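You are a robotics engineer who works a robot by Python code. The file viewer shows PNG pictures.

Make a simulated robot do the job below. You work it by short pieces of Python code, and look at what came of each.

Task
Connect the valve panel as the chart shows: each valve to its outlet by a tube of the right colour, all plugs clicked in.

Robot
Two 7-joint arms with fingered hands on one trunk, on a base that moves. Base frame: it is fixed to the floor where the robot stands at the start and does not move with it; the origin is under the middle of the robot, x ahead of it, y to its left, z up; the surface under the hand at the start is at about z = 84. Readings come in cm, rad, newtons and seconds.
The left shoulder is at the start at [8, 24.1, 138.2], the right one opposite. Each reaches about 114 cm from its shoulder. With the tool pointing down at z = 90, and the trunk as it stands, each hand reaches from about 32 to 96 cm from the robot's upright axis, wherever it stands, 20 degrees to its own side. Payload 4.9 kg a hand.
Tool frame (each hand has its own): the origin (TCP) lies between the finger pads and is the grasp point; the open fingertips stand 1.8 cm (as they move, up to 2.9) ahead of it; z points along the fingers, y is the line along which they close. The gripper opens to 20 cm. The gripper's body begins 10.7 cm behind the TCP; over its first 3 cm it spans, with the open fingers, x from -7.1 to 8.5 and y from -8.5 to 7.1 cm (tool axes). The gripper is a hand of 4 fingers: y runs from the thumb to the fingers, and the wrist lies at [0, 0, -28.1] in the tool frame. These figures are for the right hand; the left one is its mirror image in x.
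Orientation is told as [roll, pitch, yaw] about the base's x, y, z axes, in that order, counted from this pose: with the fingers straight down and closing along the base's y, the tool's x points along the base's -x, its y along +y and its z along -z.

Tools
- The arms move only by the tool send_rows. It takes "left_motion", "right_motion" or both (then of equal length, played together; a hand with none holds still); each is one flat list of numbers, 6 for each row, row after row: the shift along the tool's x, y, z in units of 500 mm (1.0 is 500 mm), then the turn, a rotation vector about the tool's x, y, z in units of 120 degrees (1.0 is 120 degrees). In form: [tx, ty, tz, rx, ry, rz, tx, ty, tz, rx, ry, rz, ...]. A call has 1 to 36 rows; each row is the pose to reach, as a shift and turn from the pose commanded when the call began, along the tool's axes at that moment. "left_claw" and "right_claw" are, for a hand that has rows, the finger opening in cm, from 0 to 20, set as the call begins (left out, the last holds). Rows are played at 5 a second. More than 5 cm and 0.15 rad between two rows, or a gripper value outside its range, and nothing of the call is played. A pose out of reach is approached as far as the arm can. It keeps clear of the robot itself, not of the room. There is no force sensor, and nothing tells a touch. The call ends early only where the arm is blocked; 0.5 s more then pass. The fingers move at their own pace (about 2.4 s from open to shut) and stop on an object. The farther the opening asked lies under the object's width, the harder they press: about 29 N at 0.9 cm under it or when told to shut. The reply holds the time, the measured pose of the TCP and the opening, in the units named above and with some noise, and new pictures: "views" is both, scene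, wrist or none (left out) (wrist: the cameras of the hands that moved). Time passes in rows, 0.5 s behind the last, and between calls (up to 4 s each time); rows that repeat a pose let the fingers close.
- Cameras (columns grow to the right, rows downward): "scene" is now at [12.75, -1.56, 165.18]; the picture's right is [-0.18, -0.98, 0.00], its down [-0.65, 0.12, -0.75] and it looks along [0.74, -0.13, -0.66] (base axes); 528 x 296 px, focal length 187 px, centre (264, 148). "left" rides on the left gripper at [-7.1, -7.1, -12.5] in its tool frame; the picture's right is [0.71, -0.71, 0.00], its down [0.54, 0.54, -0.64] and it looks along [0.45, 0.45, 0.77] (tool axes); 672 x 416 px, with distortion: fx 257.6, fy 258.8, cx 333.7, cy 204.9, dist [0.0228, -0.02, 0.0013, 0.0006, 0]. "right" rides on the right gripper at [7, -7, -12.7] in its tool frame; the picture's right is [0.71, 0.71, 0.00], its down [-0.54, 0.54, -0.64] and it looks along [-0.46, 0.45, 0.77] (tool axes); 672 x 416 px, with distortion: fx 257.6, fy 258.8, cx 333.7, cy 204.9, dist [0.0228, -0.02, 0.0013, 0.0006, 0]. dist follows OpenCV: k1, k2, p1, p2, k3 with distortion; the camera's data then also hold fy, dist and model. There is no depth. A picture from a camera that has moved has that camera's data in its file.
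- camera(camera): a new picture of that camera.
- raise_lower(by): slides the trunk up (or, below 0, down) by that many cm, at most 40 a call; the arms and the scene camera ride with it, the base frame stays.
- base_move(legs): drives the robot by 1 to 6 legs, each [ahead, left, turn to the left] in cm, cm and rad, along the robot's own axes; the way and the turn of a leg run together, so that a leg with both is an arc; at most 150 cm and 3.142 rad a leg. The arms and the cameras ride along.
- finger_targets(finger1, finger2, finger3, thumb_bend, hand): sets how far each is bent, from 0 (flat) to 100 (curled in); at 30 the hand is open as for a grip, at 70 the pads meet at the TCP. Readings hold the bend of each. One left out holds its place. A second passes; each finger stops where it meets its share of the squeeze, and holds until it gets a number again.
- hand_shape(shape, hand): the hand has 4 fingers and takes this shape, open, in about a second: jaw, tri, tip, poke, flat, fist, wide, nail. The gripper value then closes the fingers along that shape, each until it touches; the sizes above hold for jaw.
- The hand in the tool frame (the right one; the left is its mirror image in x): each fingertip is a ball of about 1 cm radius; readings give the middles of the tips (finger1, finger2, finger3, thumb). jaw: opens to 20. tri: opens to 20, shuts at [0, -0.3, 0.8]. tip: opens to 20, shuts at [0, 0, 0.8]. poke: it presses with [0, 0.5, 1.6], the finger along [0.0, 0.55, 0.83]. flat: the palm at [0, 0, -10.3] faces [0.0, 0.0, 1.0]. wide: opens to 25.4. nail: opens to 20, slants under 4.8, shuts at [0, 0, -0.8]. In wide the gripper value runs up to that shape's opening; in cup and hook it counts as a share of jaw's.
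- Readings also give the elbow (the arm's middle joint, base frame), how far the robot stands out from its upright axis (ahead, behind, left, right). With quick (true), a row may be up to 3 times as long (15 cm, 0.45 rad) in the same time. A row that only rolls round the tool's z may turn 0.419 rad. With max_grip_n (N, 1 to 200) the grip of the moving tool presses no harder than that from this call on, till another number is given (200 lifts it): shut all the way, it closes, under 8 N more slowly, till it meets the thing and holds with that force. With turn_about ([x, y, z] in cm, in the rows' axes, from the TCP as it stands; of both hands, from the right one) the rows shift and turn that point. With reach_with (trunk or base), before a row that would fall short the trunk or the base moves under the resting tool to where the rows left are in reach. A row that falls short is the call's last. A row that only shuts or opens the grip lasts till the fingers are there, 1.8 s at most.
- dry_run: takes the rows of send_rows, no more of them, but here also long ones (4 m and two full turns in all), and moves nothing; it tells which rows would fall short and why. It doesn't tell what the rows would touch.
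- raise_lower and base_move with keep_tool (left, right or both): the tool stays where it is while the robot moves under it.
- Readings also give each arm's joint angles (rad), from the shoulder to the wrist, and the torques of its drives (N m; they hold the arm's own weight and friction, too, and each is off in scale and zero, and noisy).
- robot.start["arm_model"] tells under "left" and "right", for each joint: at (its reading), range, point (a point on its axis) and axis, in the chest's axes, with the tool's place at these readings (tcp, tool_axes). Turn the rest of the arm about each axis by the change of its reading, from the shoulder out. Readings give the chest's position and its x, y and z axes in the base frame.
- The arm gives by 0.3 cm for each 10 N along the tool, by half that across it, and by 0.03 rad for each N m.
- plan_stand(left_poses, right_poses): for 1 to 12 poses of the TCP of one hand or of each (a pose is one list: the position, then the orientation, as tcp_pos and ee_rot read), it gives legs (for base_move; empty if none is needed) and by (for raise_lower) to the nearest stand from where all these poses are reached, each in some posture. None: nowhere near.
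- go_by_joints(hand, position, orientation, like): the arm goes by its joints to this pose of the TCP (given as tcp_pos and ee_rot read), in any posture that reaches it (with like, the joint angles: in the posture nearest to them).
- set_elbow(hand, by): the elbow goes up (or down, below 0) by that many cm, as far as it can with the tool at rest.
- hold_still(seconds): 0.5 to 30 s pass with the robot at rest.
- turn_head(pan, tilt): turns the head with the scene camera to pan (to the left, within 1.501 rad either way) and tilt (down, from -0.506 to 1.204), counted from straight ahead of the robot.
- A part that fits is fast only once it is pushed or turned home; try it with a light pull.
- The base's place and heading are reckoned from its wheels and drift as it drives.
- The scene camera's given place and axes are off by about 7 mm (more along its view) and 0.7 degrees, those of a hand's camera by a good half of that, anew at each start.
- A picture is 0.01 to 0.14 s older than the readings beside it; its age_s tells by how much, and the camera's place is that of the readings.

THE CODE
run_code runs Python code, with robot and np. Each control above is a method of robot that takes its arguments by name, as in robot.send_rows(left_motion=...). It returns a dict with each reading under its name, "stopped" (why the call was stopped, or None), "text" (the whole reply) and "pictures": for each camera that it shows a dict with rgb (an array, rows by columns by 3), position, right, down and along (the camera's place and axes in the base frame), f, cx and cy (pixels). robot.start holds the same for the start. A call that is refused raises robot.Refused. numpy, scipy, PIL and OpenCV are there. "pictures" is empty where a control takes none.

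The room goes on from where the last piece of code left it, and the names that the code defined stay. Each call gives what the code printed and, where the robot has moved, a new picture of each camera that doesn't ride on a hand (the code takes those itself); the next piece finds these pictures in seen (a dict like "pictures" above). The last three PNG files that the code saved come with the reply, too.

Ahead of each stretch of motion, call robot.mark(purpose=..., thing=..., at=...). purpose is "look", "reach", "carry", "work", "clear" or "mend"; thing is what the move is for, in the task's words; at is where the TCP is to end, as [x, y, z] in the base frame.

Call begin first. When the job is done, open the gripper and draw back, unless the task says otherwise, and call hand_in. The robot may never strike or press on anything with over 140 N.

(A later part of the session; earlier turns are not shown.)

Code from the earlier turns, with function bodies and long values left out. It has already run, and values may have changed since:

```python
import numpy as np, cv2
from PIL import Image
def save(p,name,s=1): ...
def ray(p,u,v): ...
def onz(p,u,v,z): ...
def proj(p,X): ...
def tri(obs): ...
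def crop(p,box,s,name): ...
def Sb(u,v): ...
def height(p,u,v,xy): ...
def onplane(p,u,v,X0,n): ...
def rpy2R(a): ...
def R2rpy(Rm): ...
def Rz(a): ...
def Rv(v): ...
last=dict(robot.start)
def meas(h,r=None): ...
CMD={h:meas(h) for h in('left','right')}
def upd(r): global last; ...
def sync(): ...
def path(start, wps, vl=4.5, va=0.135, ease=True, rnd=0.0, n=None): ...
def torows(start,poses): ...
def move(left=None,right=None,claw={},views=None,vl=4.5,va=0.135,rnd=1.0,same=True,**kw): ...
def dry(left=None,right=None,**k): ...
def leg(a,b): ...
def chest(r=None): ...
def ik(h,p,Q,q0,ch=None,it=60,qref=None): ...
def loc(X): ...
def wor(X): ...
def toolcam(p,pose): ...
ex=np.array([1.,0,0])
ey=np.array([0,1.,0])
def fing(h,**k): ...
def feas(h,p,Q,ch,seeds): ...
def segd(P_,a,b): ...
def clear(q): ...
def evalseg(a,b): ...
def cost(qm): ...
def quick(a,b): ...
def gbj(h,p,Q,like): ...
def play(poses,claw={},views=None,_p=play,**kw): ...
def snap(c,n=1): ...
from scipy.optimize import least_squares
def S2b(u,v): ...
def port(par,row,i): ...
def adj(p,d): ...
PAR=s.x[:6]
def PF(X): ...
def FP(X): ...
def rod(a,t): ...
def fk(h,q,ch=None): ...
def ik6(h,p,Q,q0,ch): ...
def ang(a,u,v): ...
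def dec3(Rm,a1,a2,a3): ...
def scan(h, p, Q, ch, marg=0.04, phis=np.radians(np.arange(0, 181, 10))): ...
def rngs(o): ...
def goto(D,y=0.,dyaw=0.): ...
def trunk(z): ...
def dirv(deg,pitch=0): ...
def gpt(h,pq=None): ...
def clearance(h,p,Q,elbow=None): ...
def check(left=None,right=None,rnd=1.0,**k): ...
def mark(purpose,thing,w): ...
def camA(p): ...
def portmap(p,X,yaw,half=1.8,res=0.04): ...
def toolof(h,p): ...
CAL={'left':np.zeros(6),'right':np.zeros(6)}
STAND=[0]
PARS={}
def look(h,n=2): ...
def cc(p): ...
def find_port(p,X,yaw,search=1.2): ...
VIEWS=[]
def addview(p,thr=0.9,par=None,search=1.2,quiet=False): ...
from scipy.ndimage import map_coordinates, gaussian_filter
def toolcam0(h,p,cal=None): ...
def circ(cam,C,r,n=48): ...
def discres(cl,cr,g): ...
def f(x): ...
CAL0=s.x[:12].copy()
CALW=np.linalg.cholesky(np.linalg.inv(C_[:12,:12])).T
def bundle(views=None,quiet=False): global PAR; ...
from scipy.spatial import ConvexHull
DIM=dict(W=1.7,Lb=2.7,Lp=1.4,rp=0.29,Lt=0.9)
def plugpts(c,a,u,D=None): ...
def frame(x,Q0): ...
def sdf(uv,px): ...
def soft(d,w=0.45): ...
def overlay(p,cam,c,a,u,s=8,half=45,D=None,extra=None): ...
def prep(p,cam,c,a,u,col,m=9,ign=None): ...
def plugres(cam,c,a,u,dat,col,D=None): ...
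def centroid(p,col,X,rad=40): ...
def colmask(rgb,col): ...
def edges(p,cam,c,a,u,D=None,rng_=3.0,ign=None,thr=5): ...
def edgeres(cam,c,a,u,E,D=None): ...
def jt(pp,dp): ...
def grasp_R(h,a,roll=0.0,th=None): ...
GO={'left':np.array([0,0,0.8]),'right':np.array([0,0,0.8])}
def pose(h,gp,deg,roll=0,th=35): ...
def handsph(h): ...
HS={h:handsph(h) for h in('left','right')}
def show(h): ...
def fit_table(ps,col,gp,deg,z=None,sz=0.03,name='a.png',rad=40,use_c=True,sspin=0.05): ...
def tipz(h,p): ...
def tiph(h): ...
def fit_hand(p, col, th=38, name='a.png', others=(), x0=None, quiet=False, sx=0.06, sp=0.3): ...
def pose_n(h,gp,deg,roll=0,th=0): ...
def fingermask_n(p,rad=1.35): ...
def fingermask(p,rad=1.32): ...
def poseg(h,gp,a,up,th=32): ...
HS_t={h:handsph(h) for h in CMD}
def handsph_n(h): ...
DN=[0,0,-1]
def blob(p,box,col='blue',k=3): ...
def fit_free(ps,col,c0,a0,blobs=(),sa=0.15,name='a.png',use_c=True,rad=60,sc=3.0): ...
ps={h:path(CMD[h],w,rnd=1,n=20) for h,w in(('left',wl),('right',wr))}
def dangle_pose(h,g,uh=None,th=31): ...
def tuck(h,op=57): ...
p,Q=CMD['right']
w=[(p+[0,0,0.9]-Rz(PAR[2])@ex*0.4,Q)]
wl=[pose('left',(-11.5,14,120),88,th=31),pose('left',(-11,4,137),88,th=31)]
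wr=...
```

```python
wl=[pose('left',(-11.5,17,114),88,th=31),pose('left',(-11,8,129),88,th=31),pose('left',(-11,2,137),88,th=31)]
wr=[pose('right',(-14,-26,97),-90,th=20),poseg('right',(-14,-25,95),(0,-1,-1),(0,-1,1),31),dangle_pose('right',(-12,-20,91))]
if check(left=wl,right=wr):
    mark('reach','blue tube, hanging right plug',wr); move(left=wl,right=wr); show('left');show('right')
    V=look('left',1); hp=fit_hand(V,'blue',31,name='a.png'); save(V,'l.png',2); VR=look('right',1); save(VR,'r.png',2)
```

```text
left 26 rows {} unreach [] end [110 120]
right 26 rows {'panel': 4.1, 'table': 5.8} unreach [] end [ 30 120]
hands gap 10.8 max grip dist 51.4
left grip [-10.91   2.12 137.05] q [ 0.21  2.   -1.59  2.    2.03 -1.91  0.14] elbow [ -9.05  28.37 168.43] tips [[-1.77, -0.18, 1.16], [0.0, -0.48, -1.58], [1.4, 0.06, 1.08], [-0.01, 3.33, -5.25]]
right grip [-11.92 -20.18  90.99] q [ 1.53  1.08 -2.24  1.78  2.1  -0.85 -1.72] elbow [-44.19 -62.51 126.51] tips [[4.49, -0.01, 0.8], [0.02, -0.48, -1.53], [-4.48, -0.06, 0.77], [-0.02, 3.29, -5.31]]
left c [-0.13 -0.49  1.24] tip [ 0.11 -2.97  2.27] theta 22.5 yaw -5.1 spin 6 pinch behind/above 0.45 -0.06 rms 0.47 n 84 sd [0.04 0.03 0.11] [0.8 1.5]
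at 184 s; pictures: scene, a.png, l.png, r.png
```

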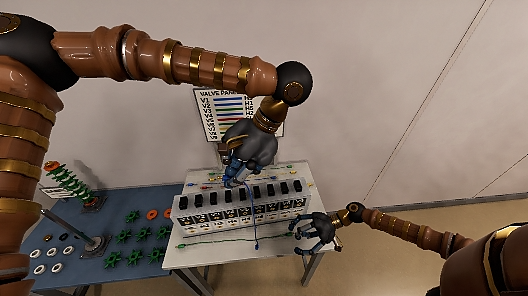

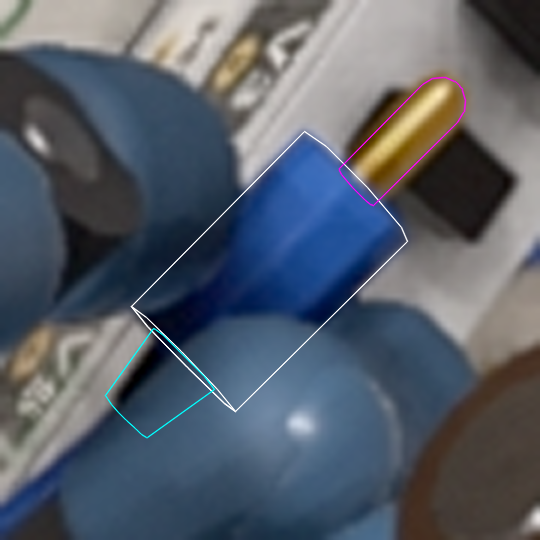

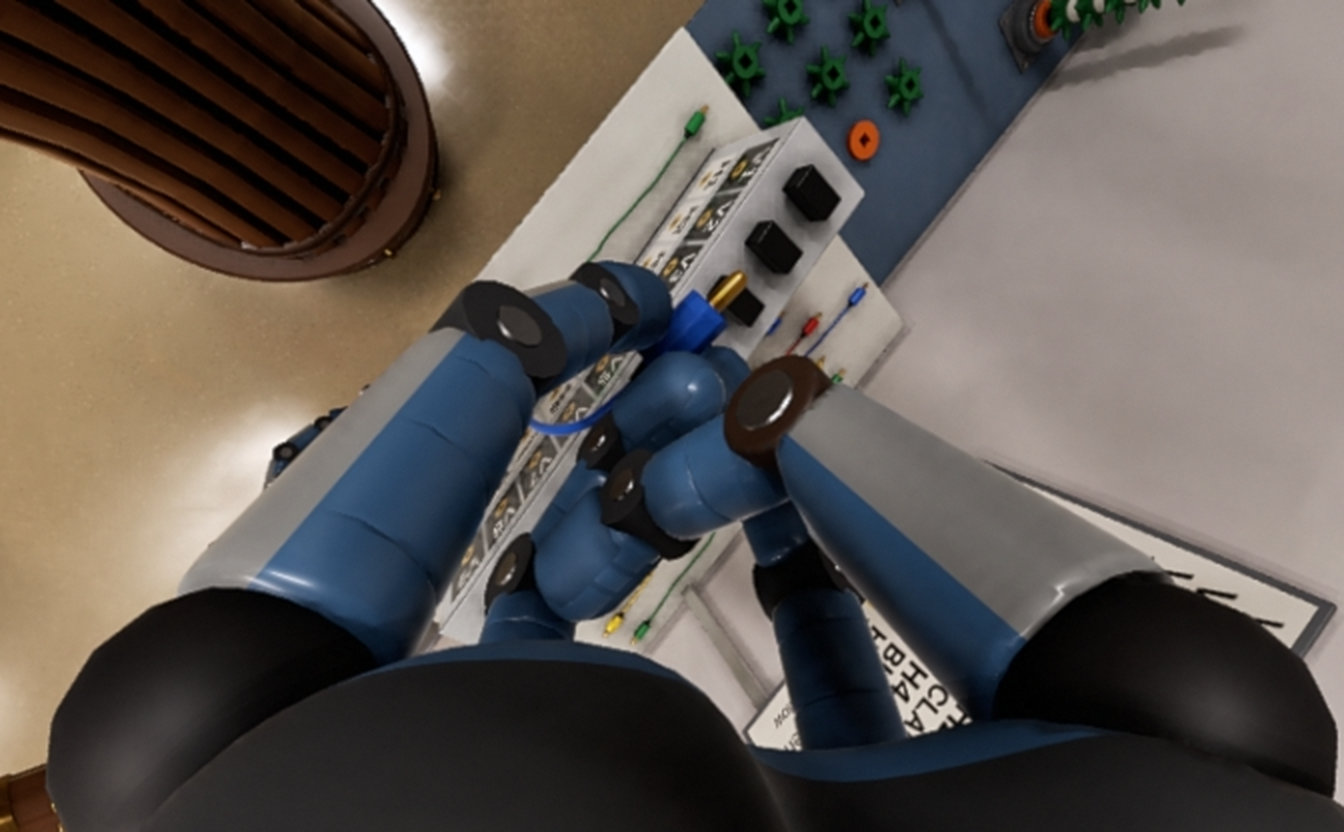

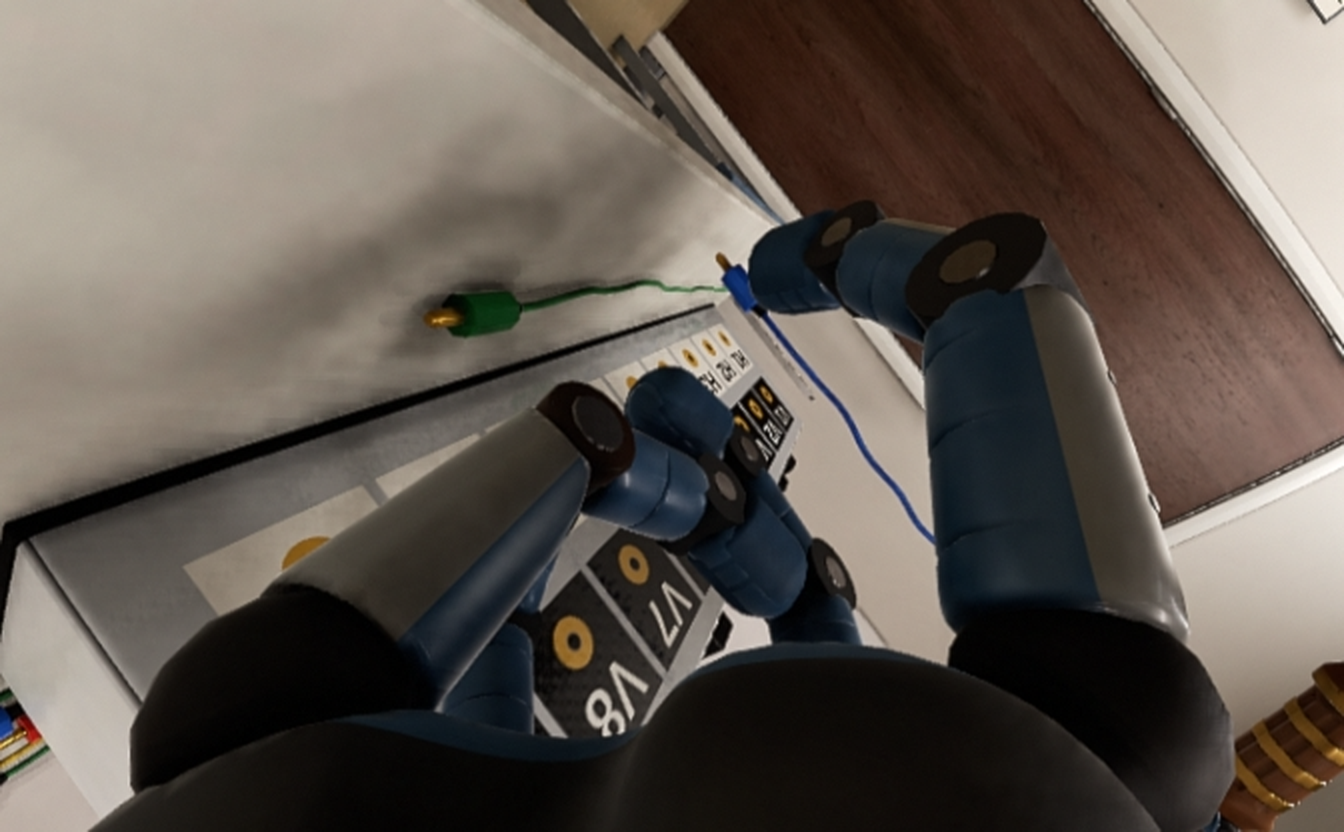

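```python
VR=look('right',1); c,a,u=fit_free([VR],'blue',(-11.3,-5,89.5),DN,name=None,rad=80)
V=look('left',1); hp=fit_hand(V,'blue',25,name=None)
CMD['right']=VR['tool']
wr=[dangle_pose('right',(c[0]+0.5,c[1]-4.5,c[2]+0.3))]
if check(right=wr):
    mark('reach','blue tube, hanging right plug',wr); move(right=wr)
    VR0=look('right',1); c,a,u=fit_free([VR0],'blue',c,DN,name=None); VR=look('right',1); c,a,u=fit_free([VR],'blue',c,DN); print(gpt('right',VR['tool']))
    V=look('left',1); hp=fit_hand(V,'blue',25,name='b.png')
```

```text
blue [-11.66  -2.83  88.75] a [ 0.01  0.09 -1.  ] u [-0.22 -0.97 -0.09] rms 0.14 n 39 sd [1.81 1.05 0.33] [ 1.8  6.5 14.5]
left c [-0.12 -0.49  1.25] tip [ 0.14 -3.03  2.14] theta 19.3 yaw -5.4 spin 51 pinch behind/above 0.46 -0.03 rms 0.53 n 85 sd [0.03 0.02 0.06] [0.8 1.4]
right 4 rows {'panel': 3.3, 'table': 3.8} unreach [] end [ 30 110]
hands gap 36.3 max grip dist 50.8
blue [-11.77  -3.04  88.5 ] a [ 0.03  0.14 -0.99] u [-0.15 -0.98 -0.14] rms 0.24 n 102 sd [0.17 0.08 0.02] [0.3 1.9 3.2]
blue [-11.81  -3.04  88.48] a [ 0.03  0.14 -0.99] u [-0.15 -0.98 -0.14] rms 0.26 n 101 sd [0.17 0.08 0.03] [0.3 1.9 3.1]
[-11.12  -7.2   88.88]
left c [-0.11 -0.5   1.27] tip [ 0.2  -3.03  2.15] theta 19.1 yaw -6.7 spin 51 pinch behind/above 0.46 -0.02 rms 0.54 n 84 sd [0.03 0.02 0.06] [0.8 1.5]
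at 186 s; pictures: scene, a.png, b.png
```

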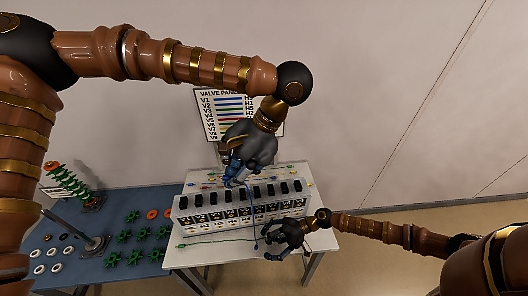

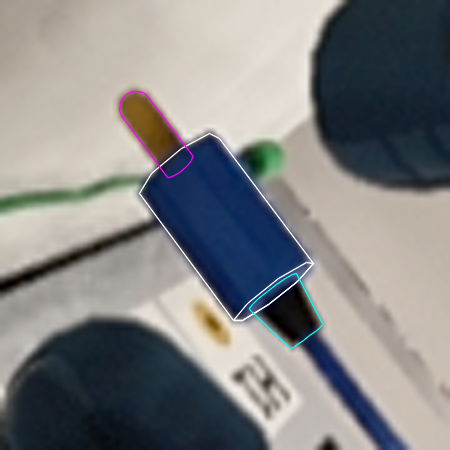

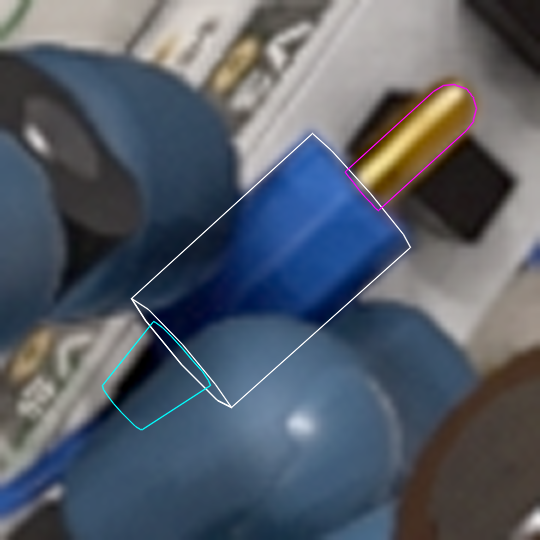

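```python
def pinch_hanging(h,col,c,a,u,V,th=33,force=15):
    CMD[h]=V['tool']; g=c-a*0.3
    want=ey if h=='left' else -ey; cand=[Rv(a*k*np.pi/4)@u for k in range(8)]; uh=max(cand,key=lambda v:v@(want-0.15*ex))
    w=[poseg(h,g+uh*2.5,a,uh,th),poseg(h,g-uh*0.05,a,uh,th)]
    if not check(**{h:w}): return None
    mark('reach',col+' tube, hanging plug',w); move(**{h:w},vl=1.6,max_grip_n=force)
    V0=look(h,1); hp=fit_hand(V0,col,th,sx=1,name='a.png')
    t=np.radians(th); a0=np.array([0,-np.cos(t),np.sin(t)]); u0=np.array([0,-np.sin(t),-np.cos(t)]); e=hp['c']-(GO[h]+a0*0.3+u0*0.05); print('offset x,along,up',e[0].round(2),(e@a0).round(2),(e@u0).round(2))
    if abs(e[0])>0.45 or abs(e@a0)>0.2 or abs(e@u0)>0.2:
        p,Q=CMD[h]; move(**{h:[(p+Q@e,Q)]})
    fing(h,finger1=70,finger3=70); V1=look(h,1); return fit_hand(V1,col,th,name='b.png')
hpR=pinch_hanging('right','blue',c,a,u,VR)
V=look('left',1); hp=fit_hand(V,'blue',22,name='c.png')
```

```text
right 2 rows {'panel': 4.3, 'table': 2.0} unreach [] end [ 30 110]
hands gap 36.9 max grip dist 49.3
right c [ 0.06 -0.29  0.99] tip [ 0.05 -2.57  2.44] theta 32.4 yaw 0.1 spin 2 pinch behind/above 0.33 0.04 rms 0.22 n 102 sd [0.04 0.04 0.1 ] [0.7 1.4]
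offset x,along,up 0.06 0.05 -0.05
right [60.0, 81.0, 60.0, 100.0] [[3.27, 0.01, 1.09], [-0.07, -0.5, -1.6], [-3.23, 0.04, 1.22], [-0.01, 3.3, -5.49]] 6.43
right c [ 0.06 -0.28  1.18] tip [ 0.06 -2.54  2.67] theta 33.4 yaw 0.1 spin 1 pinch behind/above 0.27 -0.15 rms 0.22 n 101 sd [0.04 0.04 0.09] [0.6 1.3]
left c [-0.12 -0.5   1.29] tip [ 0.27 -3.02  2.18] theta 19.1 yaw -8.2 spin 2 pinch behind/above 0.48 0.02 rms 0.45 n 77 sd [0.05 0.04 0.13] [0.8 1.7]
at 189 s; pictures: scene, a.png, b.png, c.png
```

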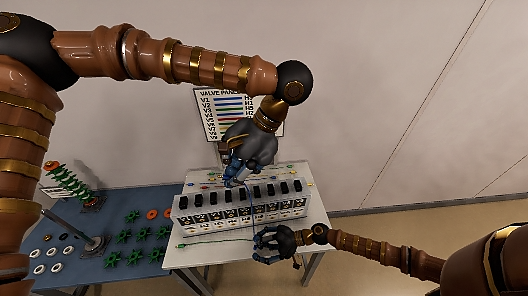

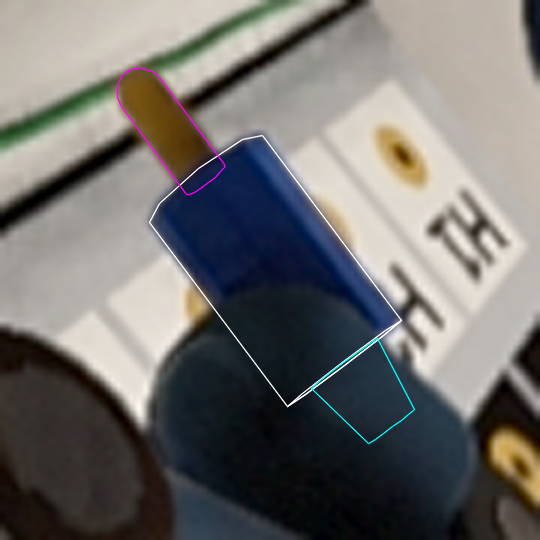

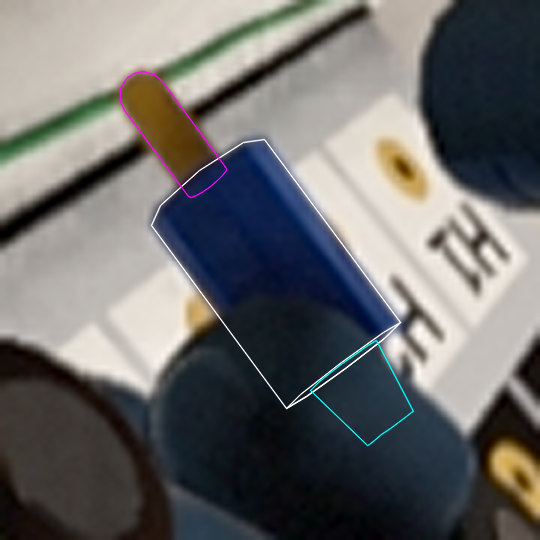

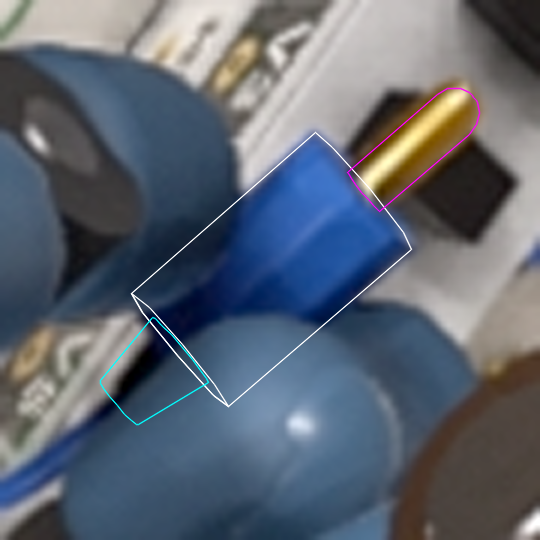

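```python
r=upd(robot.hold_still(seconds=0.5)); print(r['right_fingertips'],r['left_fingertips'])
V=look('right',2); hpR=fit_hand(V,'blue',33,name='a.png')
CMD['right']=V['tool']; CMD['left']=look('left',1)['tool']
wl=[pose('left',(-10,14,122),75,th=31),pose('left',(-8,24,104),35,th=31),pose('left',(-7,25.5,97.5),0,th=26)]
wr=[poseg('right',(-12,-6,92),(0,-0.8,-1),(0,-1,0.8),33),pose('right',(-12,-6,96),-60,th=33),pose('right',(-10,1,98),0,th=33)]
ps={h:path(CMD[h],w,rnd=1,n=20) for h,w in(('left',wl),('right',wr))}; print(np.array([np.linalg.norm(a[0]-b[0]) for a,b in zip(ps['left'],ps['right'])]).round(0))
check(left=wl,right=wr); dry(left=wl,right=wr);
```

```text
[[2.56, 0.02, 1.14], [-0.02, -0.5, -1.49], [-2.58, 0.11, 1.07], [-0.01, 3.31, -5.29]] [[-1.77, -0.18, 1.16], [0.0, -0.48, -1.58], [1.4, 0.06, 1.08], [-0.01, 3.33, -5.25]]
right c [ 0.04 -0.27  1.22] tip [ 0.04 -2.53  2.7 ] theta 33.3 yaw 0.0 spin 1 pinch behind/above 0.34 -0.09 rms 0.2 n 99 sd [0.04 0.04 0.1 ] [0.6 1.4]
[47. 45. 42. 40. 38. 36. 34. 33. 32. 31. 30. 30. 30. 29. 28. 27. 27. 26. 25. 25.]
left 23 rows {'panel': 5.3} unreach [] end [ 30 120]
right 23 rows {'panel': 4.1, 'table': 3.3} unreach [] end [ 30 120]
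hands gap 0.6 max grip dist 47.5
every row is in reach
left fingertips at the last pose, as now bent (base frame): [[94.1, 44.3, 97.3], [92.3, 43.8, 100.0], [91.8, 42.3, 97.3], [88.9, 47.5, 101.6]]
right fingertips at the last pose, as now bent (base frame): [[71.4, 27.0, 97.7], [72.3, 29.3, 100.3], [74.6, 30.1, 97.8], [68.7, 33.2, 101.4]]
at 190 s; pictures: scene, a.png
```

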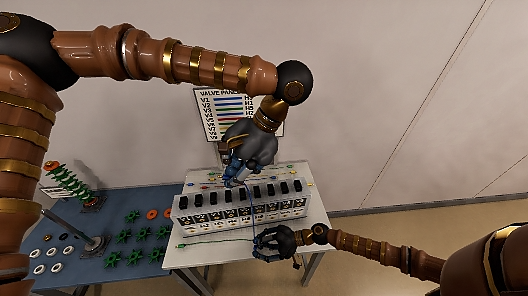

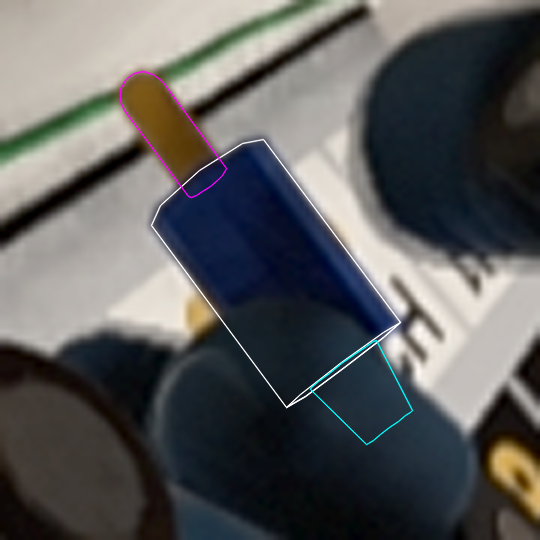

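```python
r=upd(robot.hold_still(seconds=2.2)); print(r['right_fingertips'])
V=look('right',2); hpR=fit_hand(V,'blue',33,name='a.png'); T=np.array(last['right_fingertips'])
wl=[pose('left',(-10,20,122),65,th=31),pose('left',(-8,27,104),20,th=31),pose('left',(-7,25.5,97.5),0,th=26)]
wr=[poseg('right',(-12,-8,93),(0,-0.8,-1),(0,-1,0.8),33),pose('right',(-12,-11,96),-55,th=33),pose('right',(-10,-1,98),0,th=33)]
ps={h:path(CMD[h],w,rnd=1,n=20) for h,w in(('left',wl),('right',wr))}; print(np.array([np.linalg.norm(a[0]-b[0]) for a,b in zip(ps['left'],ps['right'])]).round(0))
if check(left=wl,right=wr) and T[0,0]-T[2,0]<3.4:
    mark('carry','blue tube to V1 and H3',wl); move(left=wl,right=wr); show('left'); show('right')
    VL=look('left',3);VR=look('right',3); addview(VL);addview(VR); save(VL,'l.png',2); save(VR,'r.png',2)
```

```text
[[1.53, -0.07, 1.03], [0.03, -0.49, -1.65], [-1.44, 0.02, 0.99], [-0.01, 3.31, -5.29]]
right c [ 0.04 -0.33  1.08] tip [-0.12 -2.58  2.56] theta 33.3 yaw 3.3 spin 0 pinch behind/above 0.29 -0.11 rms 0.27 n 73 sd [0.05 0.04 0.1 ] [0.8 1.4]
[48. 45. 43. 42. 41. 40. 40. 40. 39. 38. 38. 38. 38. 37. 35. 34. 32. 30. 28. 27.]
left 23 rows {'panel': 5.3} unreach [13, 14, 15] end [ 30 120]
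right 23 rows {'panel': 4.1, 'table': 3.3} unreach [] end [ 30 120]
hands gap 7.4 max grip dist 47.7
at 192 s; pictures: scene, a.png
```

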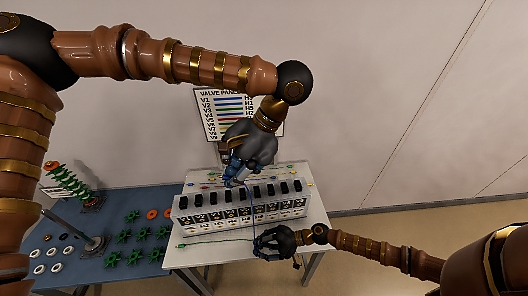

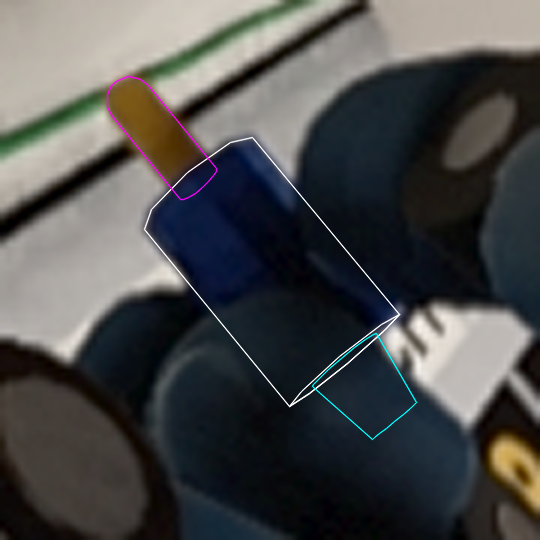

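```python
wl=[pose('left',(-9,20,116),70,th=31),pose('left',(-8,27,101),38,th=29),pose('left',(-7,25.5,97.5),0,th=26)]
ps={h:path(CMD[h],w,rnd=1,n=20) for h,w in(('left',wl),('right',wr))}; print(np.array([np.linalg.norm(a[0]-b[0]) for a,b in zip(ps['left'],ps['right'])]).round(0))
if check(left=wl,right=wr):
    mark('carry','blue tube to V1 and H3',wl); move(left=wl,right=wr); show('left'); show('right')
    VL=look('left',3);VR=look('right',3); addview(VL);addview(VR); save(VL,'l.png',2); save(VR,'r.png',2)
```

```text
[47. 44. 42. 40. 38. 37. 36. 36. 36. 36. 36. 37. 37. 36. 35. 33. 31. 29. 28. 27.]
left 23 rows {'panel': 4.8} unreach [] end [ 30 120]
right 23 rows {'panel': 4.1, 'table': 3.3} unreach [] end [ 30 120]
hands gap 6.4 max grip dist 47.5
left grip [-7.16 25.54 97.66] q [ 0.97  1.59 -2.42  2.4   0.37 -1.1  -1.27] elbow [-21.96  59.35 147.62] tips [[-1.77, -0.18, 1.16], [0.0, -0.48, -1.58], [1.4, 0.06, 1.08], [-0.01, 3.33, -5.25]]
right grip [-9.87 -0.97 98.02] q [ 0.13  1.57 -2.38  2.3   0.56 -1.46 -0.63] elbow [ -4.42 -26.7  146.76] tips [[1.54, -0.09, 1.02], [0.03, -0.49, -1.65], [-1.5, 0.04, 1.05], [-0.01, 3.31, -5.29]]
left ports []
right ports [('U5', 0.94, [0.06, 0.04])]
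at 199 s; pictures: scene, l.png, r.png
```

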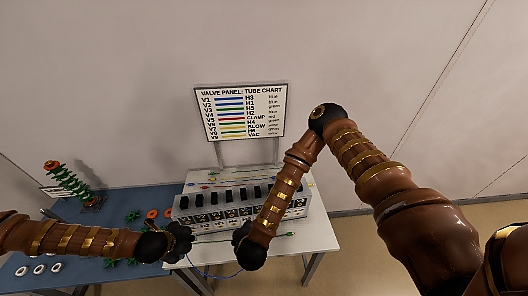

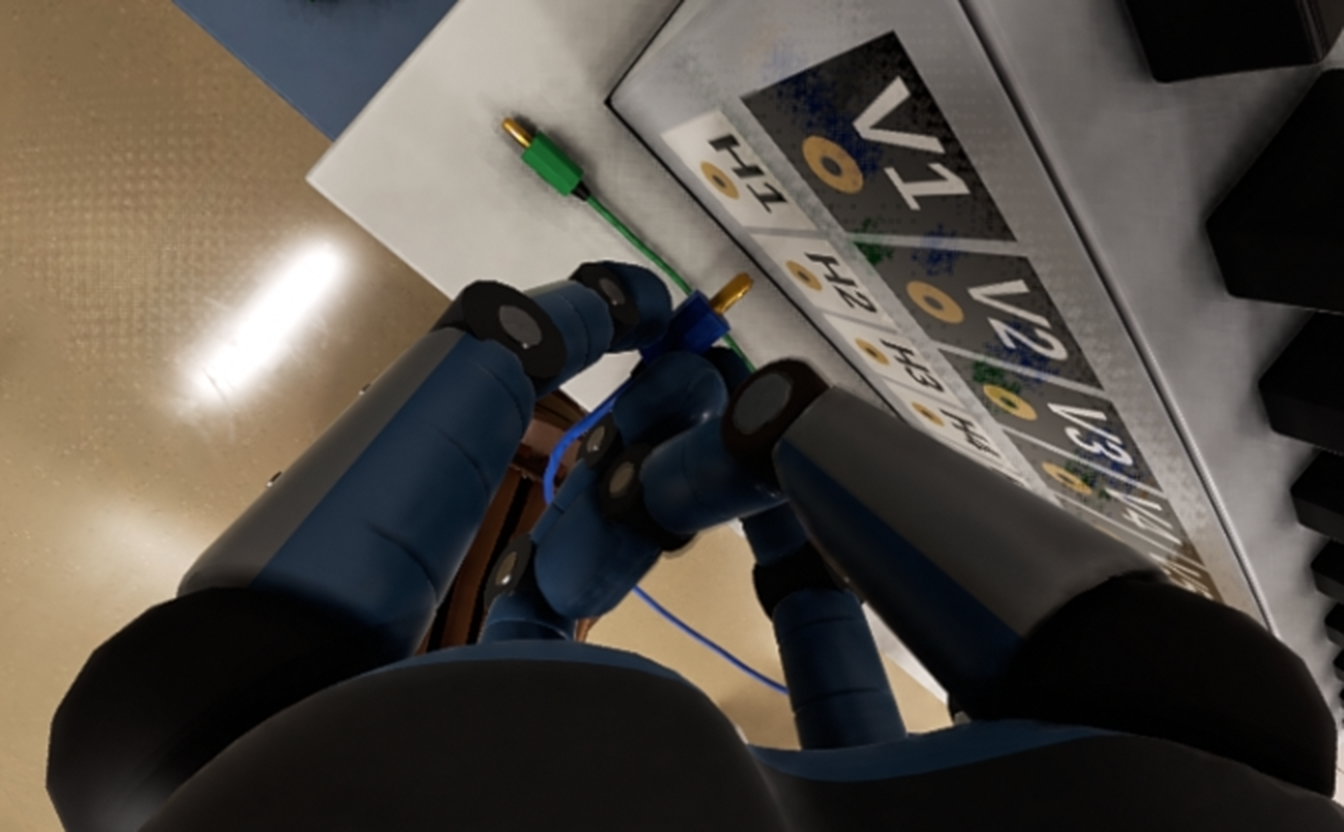

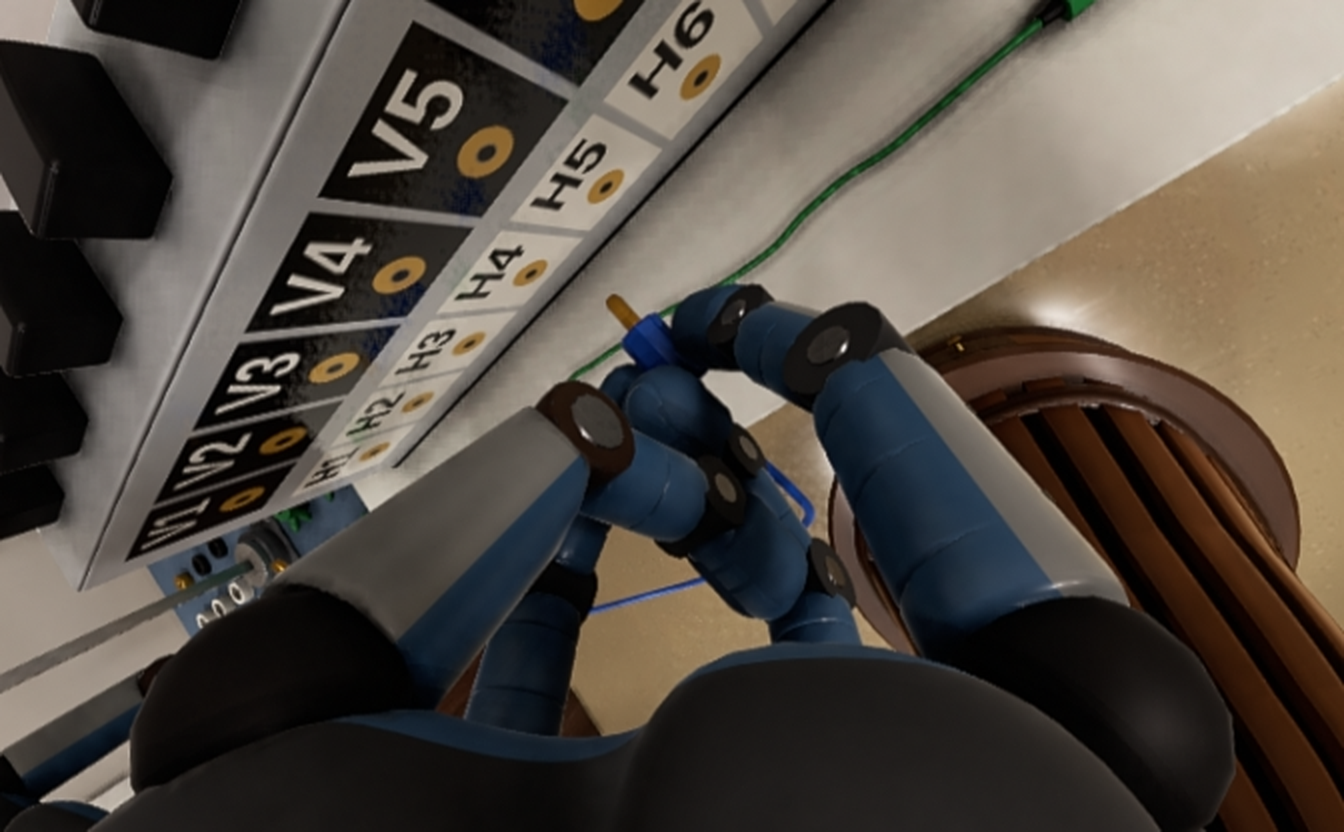

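```python
def find_port(p,X,yaw,search=1.0):
    res=0.05; half=1.6+search
    im,uv=portmap(p,X,yaw,half,res)
    if im is None: return None
    H,W=p['rgb'].shape[:2]; m=len(im)//2; k=int(1.2/res); sub=uv[m-k:m+k+1,m-k:m+k+1]
    if not(sub[...,0].min()>1 and sub[...,0].max()<W-1 and sub[...,1].min()>1 and sub[...,1].max()<H-1): return None
    f=im.astype(np.float32); br=np.clip((f[...,0]-f[...,2])/(f.sum(2)/3+30),0.0,2)*np.clip((f[...,1]-0.4*f[...,0])/(0.15*f[...,0]+1),0,1)
    g=np.arange(-1.45,1.451,res); rr=np.hypot(*np.meshgrid(g,g)); T=(np.clip((1.1-rr)/0.2+.5,0,1)*np.clip((rr-0.42)/0.2+.5,0,1)).astype(np.float32)
    sc=cv2.matchTemplate(br.astype(np.float32),T,cv2.TM_CCOEFF_NORMED); j,i=np.unravel_index(sc.argmax(),sc.shape)
    if not(0<i<sc.shape[1]-1 and 0<j<sc.shape[0]-1): return None
    di=(sc[j,i-1]-sc[j,i+1])/(2*(sc[j,i-1]-2*sc[j,i]+sc[j,i+1])); dj=(sc[j-1,i]-sc[j+1,i])/(2*(sc[j-1,i]-2*sc[j,i]+sc[j+1,i]))
    o=(len(g)-1)/2; Xh=X-((i+di+o)*res-half)*(Rz(yaw)@ey)-((j+dj+o)*res-half)*np.array([0,0,1.])
    return proj(p,Xh)[0],float(sc[j,i]),Xh-X
USED=set()
def addview(p,thr=0.8,search=1.0,quiet=False,add=True):
    q=cc(p); o=[]
    for row in(0,1):
        for i in range(9):
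            X=port(PAR,row,i); d=X-q['position']
            if (row,i) in USED or d@(Rz(PAR[2])@ex)<0.13*np.linalg.norm(d) or np.linalg.norm(d)>50: continue
            r=find_port(q,X,PAR[2],search)
            if r and r[1]>thr: o.append((row,i,r[0],r[1],r[2]@Rz(PAR[2])))
    p['ports']=o
    if o and add and not any(v is p for v in VIEWS): VIEWS.append(p)
    if not quiet: print(p['h'],'ports',' '.join('%s%d(%.2f %+.2f %+.2f)'%('LU'[a],b+1,s,d[1],d[2]) for a,b,uv,s,d in o))
def bundle(views=None,quiet=False,fixcal=False):
    global PAR
    views=views or VIEWS; st=sorted({v['stand'] for v in views}); 
    x0=np.r_[PAR[3:6],CAL['left'],CAL['right'],np.concatenate([PARS[s] for s in st]),np.zeros(6*len(views))]; k0=15+3*len(st)
    Rr=[np.array([[a,b] for a,b,*_ in v['ports']]) for v in views]; U=[np.array([o[2] for o in v['ports']]) for v in views]
    def f(x):
        r=[CALW@(x[3:15]-CAL0)]
        for j,s in enumerate(st):
            if j: r.append((x[15+3*j:18+3*j]-x[12+3*j:15+3*j])/[0.5,0.5,0.008])
        for k,v in enumerate(views):
            j=st.index(v['stand']); pp=x[15+3*j:18+3*j]; d=x[k0+6*k:k0+6*k+6]
            cam=adj(v,(x[3:9] if v['h']=='left' else x[9:15])+d)
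            X=np.c_[np.outer((4-Rr[k][:,1])*x[0],[-np.sin(pp[2]),np.cos(pp[2])])+pp[:2],np.where(Rr[k][:,0]==1,x[2],x[1])]
            r+=[((proj(cam,X)-U[k])/v.get('sig',0.25)).ravel(),d[:3]/0.08,d[3:]/0.002]
        return np.concatenate(r)
    s=least_squares(f,x0,loss='soft_l1',f_scale=2,x_scale='jac',max_nfev=25); x=s.x
    sd=np.sqrt(np.diag(np.linalg.pinv(s.jac.T@s.jac)))
    CAL['left']=x[3:9];CAL['right']=x[9:15]
    for j,k in enumerate(st): PARS[k]=x[15+3*j:18+3*j]
    PAR=np.r_[PARS[STAND[0]],x[:3]]
    if not quiet:
        print('PAR',PAR.round(3).tolist(),'sd',sd[:3].round(3).tolist(),'rms',round(float(np.sqrt(np.mean(s.fun**2))),2),'max',round(float(np.abs(s.fun).max()),1),'view shifts',np.abs(x[k0:].reshape(-1,6)[:,:3]).max().round(2))
        for h,a in(('left',3),('right',9)): print(h,x[a:a+3].round(2),(x[a+3:a+6]*1000).round(1),'sd',sd[a:a+3].round(2),(sd[a+3:a+6]*1000).round(1))
addview(VL);addview(VR);addview(VR0);addview(V);bundle()
def edges(p,cam,c,a,u,D=None,rng_=3.0,ign=None,thr=5):
    b,pn,bt=[proj(cam,x) for x in plugpts(c,a,u,D)]; tube=proj(cam,np.vstack([plugpts(c-a*k,a,u,D)[2] for k in(0,2.0)]))
    img=255*(p['rgb']/255.)**0.8; out=[]
    for k,z in enumerate((b,pn)):
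        hv=ConvexHull(z).vertices; Z=z[hv]; seg=np.roll(Z,-1,0)-Z; ln=np.linalg.norm(seg,axis=1); cum=np.r_[0,np.cumsum(ln)]
        ss=np.arange(0.5,cum[-1],1.3 if k==0 else 0.6); i=np.searchsorted(cum,ss)-1; t=seg[i]/ln[i][:,None]; x=Z[i]+t*(ss-cum[i])[:,None]; n=np.c_[t[:,1],-t[:,0]]
        keep=((sdf(tube,x)>1.0)&(sdf(pn,x)>1.0)) if k==0 else (sdf(b,x)>1.5)
        if ign is not None: keep&=~ign(x)
        keep&=(x.min(1)>5)&(x[:,0]<667)&(x[:,1]<411); x,t,n=x[keep],t[keep],n[keep]
        if not len(x): continue
        ts=np.arange(-rng_-0.5,rng_+0.51,0.25); q=x[:,None]+ts[None,:,None]*n[:,None]
        pr=np.stack([np.mean([map_coordinates(img[...,ch],[q[...,1]-.5+o*t[:,1:2],q[...,0]-.5+o*t[:,0:1]],order=1) for o in(-.7,0,.7)],0) for ch in range(3)],2)
        d=pr[:,4:]-pr[:,:-4]; dc=d-d.mean(2,keepdims=True); G=np.linalg.norm(dc,axis=2)+0.25*np.abs(d.mean(2))
        if k==1: G=G*((d[...,0]-d[...,2])<0)
        for g,xx,nn in zip(G,x,n):
            j=g.argmax()
            if g[j]<thr or j==0 or j==len(g)-1: continue
            w=np.maximum(g-0.7*g[j],0)*(np.abs(np.arange(len(g))-j)<6); out.append((k,*(xx+nn*(w@ts[2:-2])/w.sum())))
    return np.array(out).reshape(-1,3)
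hpL=fit_hand(VL,'blue',21,name='a.png'); hpR=fit_hand(VR,'blue',31,name='b.png')
```

```text
left ports L1(0.87 -0.06 -0.11) L2(0.82 -0.10 -0.09) U1(0.94 -0.07 -0.03) U2(0.91 -0.11 +0.02)
right ports L4(0.81 +0.11 -0.09) L5(0.88 +0.04 -0.04) L6(0.92 -0.02 +0.01) U2(0.81 +0.43 -0.11) U4(0.89 +0.12 +0.03) U5(0.93 +0.06 +0.04)
right ports U5(0.86 -0.18 -0.03) U6(0.94 -0.20 -0.05)
right ports U5(0.90 -0.06 +0.10) U6(0.92 -0.03 +0.16)
PAR [78.793, 20.654, -0.823, 6.387, 89.024, 97.472] sd [0.01, 0.067, 0.06] rms 0.44 max 1.4 view shifts 0.08
left [-0.09  0.69  0.71] [ 0.9 -7.3  0.4] sd [0.04 0.06 0.06] [2.1 2.1 1.8]
right [-0.1   0.14 -0.09] [-2.4  1.5  5.6] sd [0.04 0.06 0.06] [1.9 2.1 1.7]
left c [-0.18 -0.54  1.21] tip [-0.16 -3.24  1.41] theta 4.2 yaw -0.4 spin -3 pinch behind/above 0.49 0.06 rms 0.24 n 116 sd [0.05 0.03 0.1 ] [1. 2.]
right c [-0.   -0.3   1.35] tip [-0.27 -2.6   2.73] theta 30.9 yaw 5.6 spin 0 pinch behind/above 0.4 0.12 rms 0.22 n 103 sd [0.06 0.04 0.12] [0.7 1.3]
at 199 s; pictures: a.png, b.png
```

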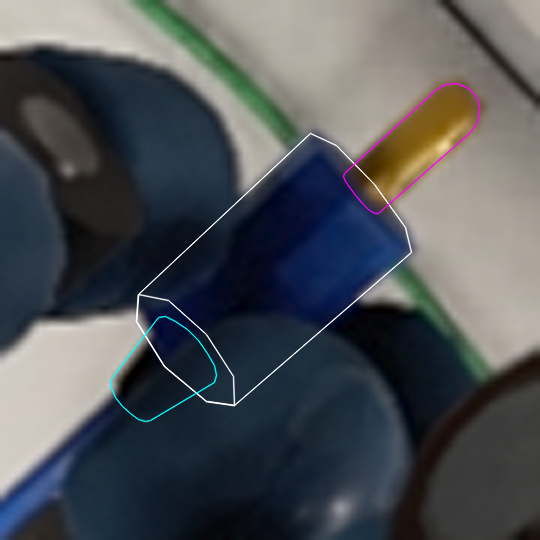

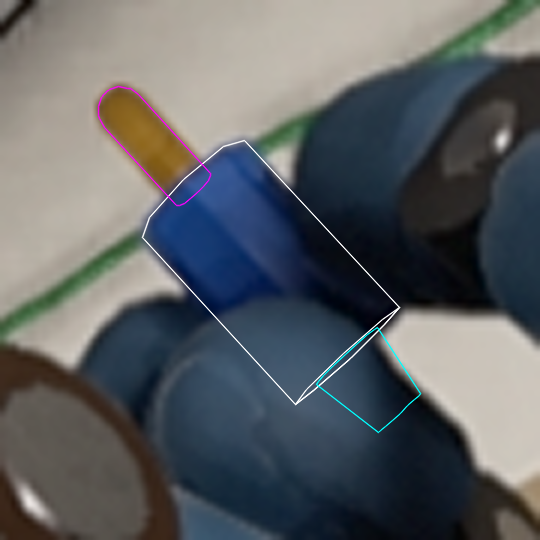

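```python
def PP(row,i): return np.array([0,(4-i)*PAR[3],PAR[5] if row else PAR[4]])
CMD['left']=VL['tool']
Q=pose('left',(0,0,0),0,th=29)[1]; w=[(FP(PP(1,0)+[-1.3,0,0])-Q@hpL['tip'],Q)]
if check(left=w):
    mark('carry','blue tube, plug to V1',w); move(left=w,vl=2); show('left')
    VL=look('left',3);VR=look('right',3); addview(VL);addview(VR); crop(VL,(300,80,440,200),7,'a.png'); crop(VR,(90,220,190,310),10,'b.png')
```

```text
left 1 rows {'panel': 3.1, 'valves': 5.3} unreach [] end [ 30 120]
hands gap 11.7 max grip dist 27.0
left grip [-4.2  25.38 96.37] q [ 0.95  1.55 -2.41  2.33  0.33 -1.1  -1.26] elbow [-21.35  58.95 146.14] tips [[-1.77, -0.18, 1.16], [0.0, -0.48, -1.58], [1.4, 0.06, 1.08], [-0.01, 3.33, -5.25]]
left ports U1(0.94 +0.36 +0.62) U2(0.89 +0.68 +0.64)
right ports L4(0.81 +0.06 -0.06) L5(0.88 +0.03 -0.06) L6(0.92 +0.00 -0.06) U1(0.86 +0.19 -0.04) U2(0.83 +0.18 -0.04) U4(0.90 +0.06 +0.03) U5(0.93 +0.05 -0.00)
at 201 s; pictures: scene, a.png, b.png
```

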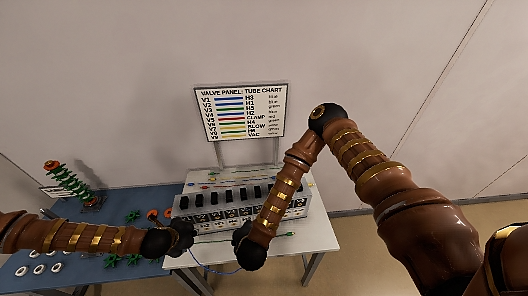

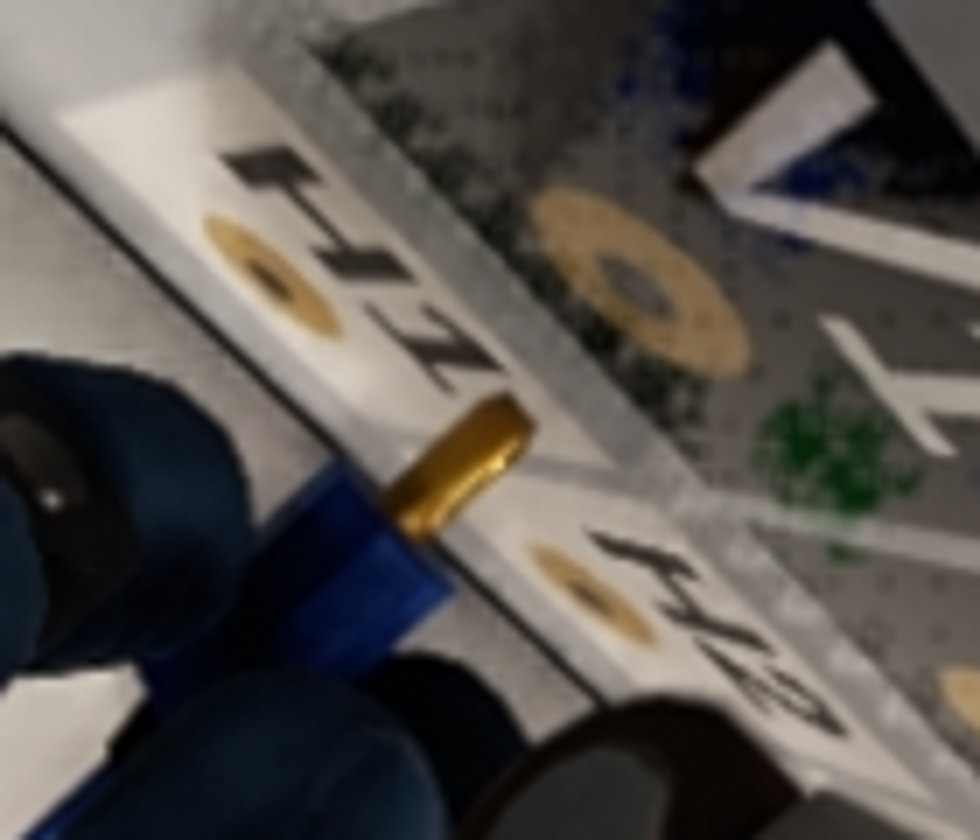

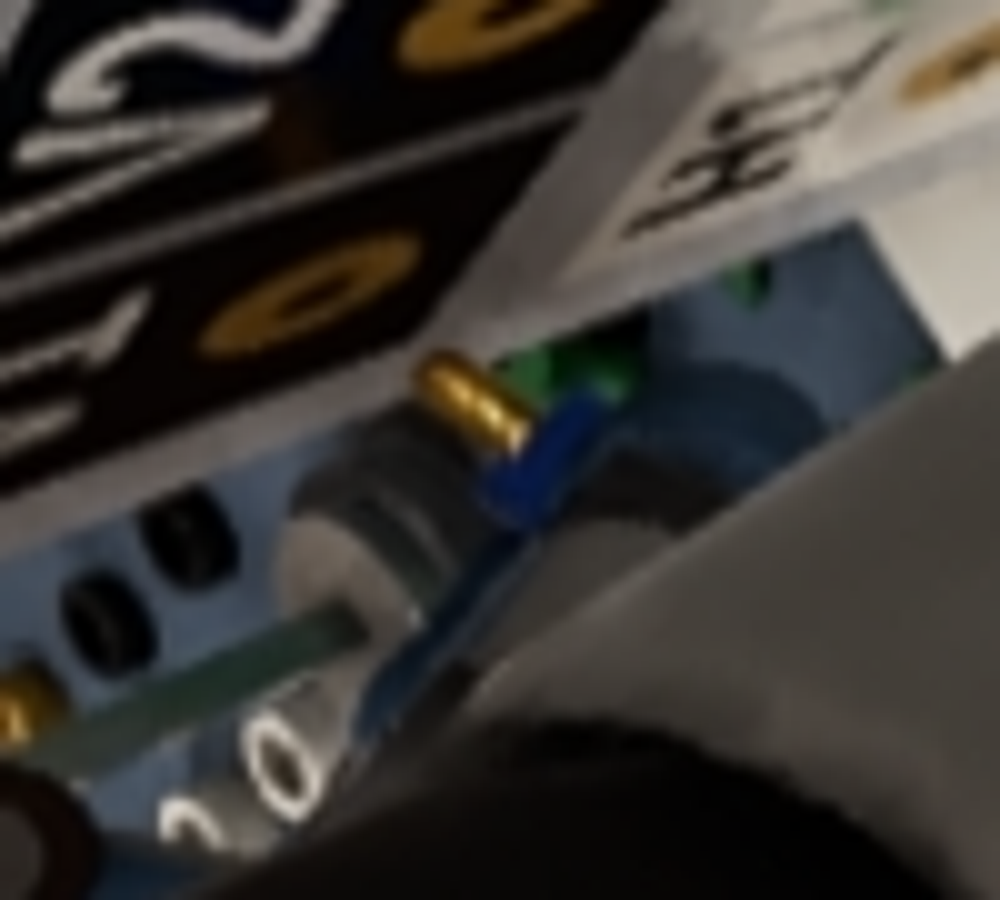

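```python
def localize(p,quiet=True):
    cam0=cc(p); o=p.get('ports') or []
    if not o: return cam0
    X=np.array([port(PAR,a,b) for a,b,*_ in o]); U=np.array([k[2] for k in o])
    s=least_squares(lambda d:np.r_[((proj(adj(cam0,d),X)-U)/0.25).ravel(),d[:3]/0.12,d[3:]/0.002],np.zeros(6),loss='soft_l1',f_scale=2,x_scale=[.1]*3+[.002]*3)
    if not quiet: print('loc',p['h'],(camA(cam0)@s.x[:3])@Rz(PAR[2]),(s.x[3:]*1000).round(1),'res',np.abs(s.fun[:-6]).max().round(1))
    return adj(cam0,s.x)
def handmask_other(cam,p):
    # pixels of cam where the holding hand's own fingers may hide the plug
    t,Q=p['tool2']; T=p['tips']; m=np.zeros((416,672),np.uint8); near=0 if (Q.T@(cam['position']-t))[0]*T[0][0]>0 else 2; sg=np.sign(T[near][0])
    segs=[(T[near],T[near]+[sg*1.8,0,-1.8],1.25),(T[near]+[sg*1.8,0,-1.8],np.array([sg*5.6,0,-4.6]),1.25),(np.array([sg*5.6,0,-4.6]),np.array([sg*5.8,0,-11.5]),1.4)]
    for a,b,r in segs:
        z=proj(cam,np.vstack([circ(cam,t+Q@a,r,20),circ(cam,t+Q@b,r,20)])); cv2.fillConvexPoly(m,np.round(z[ConvexHull(z).vertices]-.5).astype(np.int32),1)
    return lambda px:m[np.clip(px[:,1].astype(int),0,415),np.clip(px[:,0].astype(int),0,671)]>0
def fit2(p,o,col,hp,name='a.png',quiet=False):
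    # plug pose from own camera p and, if given, the other hand's camera o; all tied to the panel
    h=p['h']; cam=localize(p,quiet); ct=toolcam0(h,p); Q=camA(cam)@camA(ct).T; t=cam['position']-Q@ct['position']; p['tool2']=(t,Q)
    ps=[p];cams=[ct];igs=[fingermask(p,1.3)]
    if o is not None:
        co=localize(o,quiet); m1=handmask_other(co,p); m2=fingermask(o,1.3); ps.append(o); cams.append(toolcam(co,(t,Q))); igs.append(lambda px:m1(px)|m2(px))
    T=p['tips']; mid=(T[0]+T[2])/2; a0=hp['a'];u0=hp['u']; Q0=np.stack([a0,np.cross(u0,a0),u0],1); x=np.r_[hp['c'],0,0,0,0,0,0]; xs=[.1,.1,.1,.05,.05,.1,.1,.1,.1]
    def cs(x): return [cams[0]]+([dict(cams[1],position=cams[1]['position']+x[6:9])] if o is not None else [])
    def pr(x):
        a,u=frame(x,Q0); d=mid-x[:3]; return np.r_[d[0]/0.08,(d@np.cross(a,ex))/0.25,a[0]/0.12,x[4]/0.3,x[5]/0.3,x[6:9]/0.04]
    dats=[prep(q,c,x[:3],*frame(x,Q0),col,m=7,ign=i) for q,c,i in zip(ps,cams,igs)]
    if o is not None: x=least_squares(lambda x:np.concatenate([plugres(c,x[:3],*frame(x,Q0),d,col) for c,d in zip(cs(x),dats)]+[pr(x)*2]),x,x_scale=xs,max_nfev=12).x
    for rg in(3,2.25,1.5,1.5):
        Es=[edges(q,c,x[:3],*frame(x,Q0),None,rg,ign=i) for q,c,i in zip(ps,cs(x),igs)]
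        s=least_squares(lambda x:np.concatenate([edgeres(c,x[:3],*frame(x,Q0),E)/0.7 for c,E in zip(cs(x),Es) if len(E)]+[pr(x)]),x,x_scale=xs,loss='soft_l1',max_nfev=20); x=s.x
    a,u=frame(x,Q0); tip=x[:3]+a*(DIM['Lb']/2+DIM['Lp']); out=dict(c=x[:3],a=a,u=u,tip=tip,tipP=PF(t+Q@tip),aP=(Q@a)@Rz(PAR[2]),tool=(t,Q))
    if name: Image.fromarray(np.hstack([overlay(q,c,x[:3],a,u,s=6 if k==0 else 12,half=45 if k==0 else 22)[:528,:528] for k,(q,c) in enumerate(zip(ps,cs(x)))])).save(name)
    print(h,'tip',out['tipP'],'yaw %.1f pitch %.1f'%(np.degrees(np.arctan2(out['aP'][1],out['aP'][0])),np.degrees(np.arcsin(out['aP'][2]))),'| tool tip',tip,'theta %.1f'%np.degrees(np.arcsin(a[2])),'behind %.2f'%((x[:3]-mid)@a),'rms %.2f'%(0.7*np.sqrt(np.mean(s.fun**2))),[len(E) for E in Es]); return out
VIEWS[:]=[v for v in VIEWS if v is not VL]
VL=look('left',3); addview(VL); hpL=fit2(VL,VR,'blue',hpL); print(PP(1,0)); fit2(VL,None,'blue',hpL,name=None);
```

```text
left ports U1(0.94 +0.35 +0.62) U2(0.89 +0.68 +0.64)
loc left [-0.24 -0.05  0.02] [-0.9 -0.5  0.4] res 0.3
loc right [ 0.05 -0.02 -0.09] [-0.1 -1.1  0. ] res 1.3
left tip [-1.23 25.47 97.04] yaw -2.0 pitch 20.4 | tool tip [ 0.01 -3.15  1.81] theta 8.4 behind 0.46 rms 0.33 [110, 58]
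[ 0.   25.55 97.47]
loc left [-0.24 -0.05  0.02] [-0.9 -0.5  0.4] res 0.3
left tip [-1.45 25.79 97.73] yaw 2.3 pitch 28.5 | tool tip [-0.32 -3.3   1.09] theta 0.3 behind 0.54 rms 0.25 [107]
at 201 s; pictures: a.png
```

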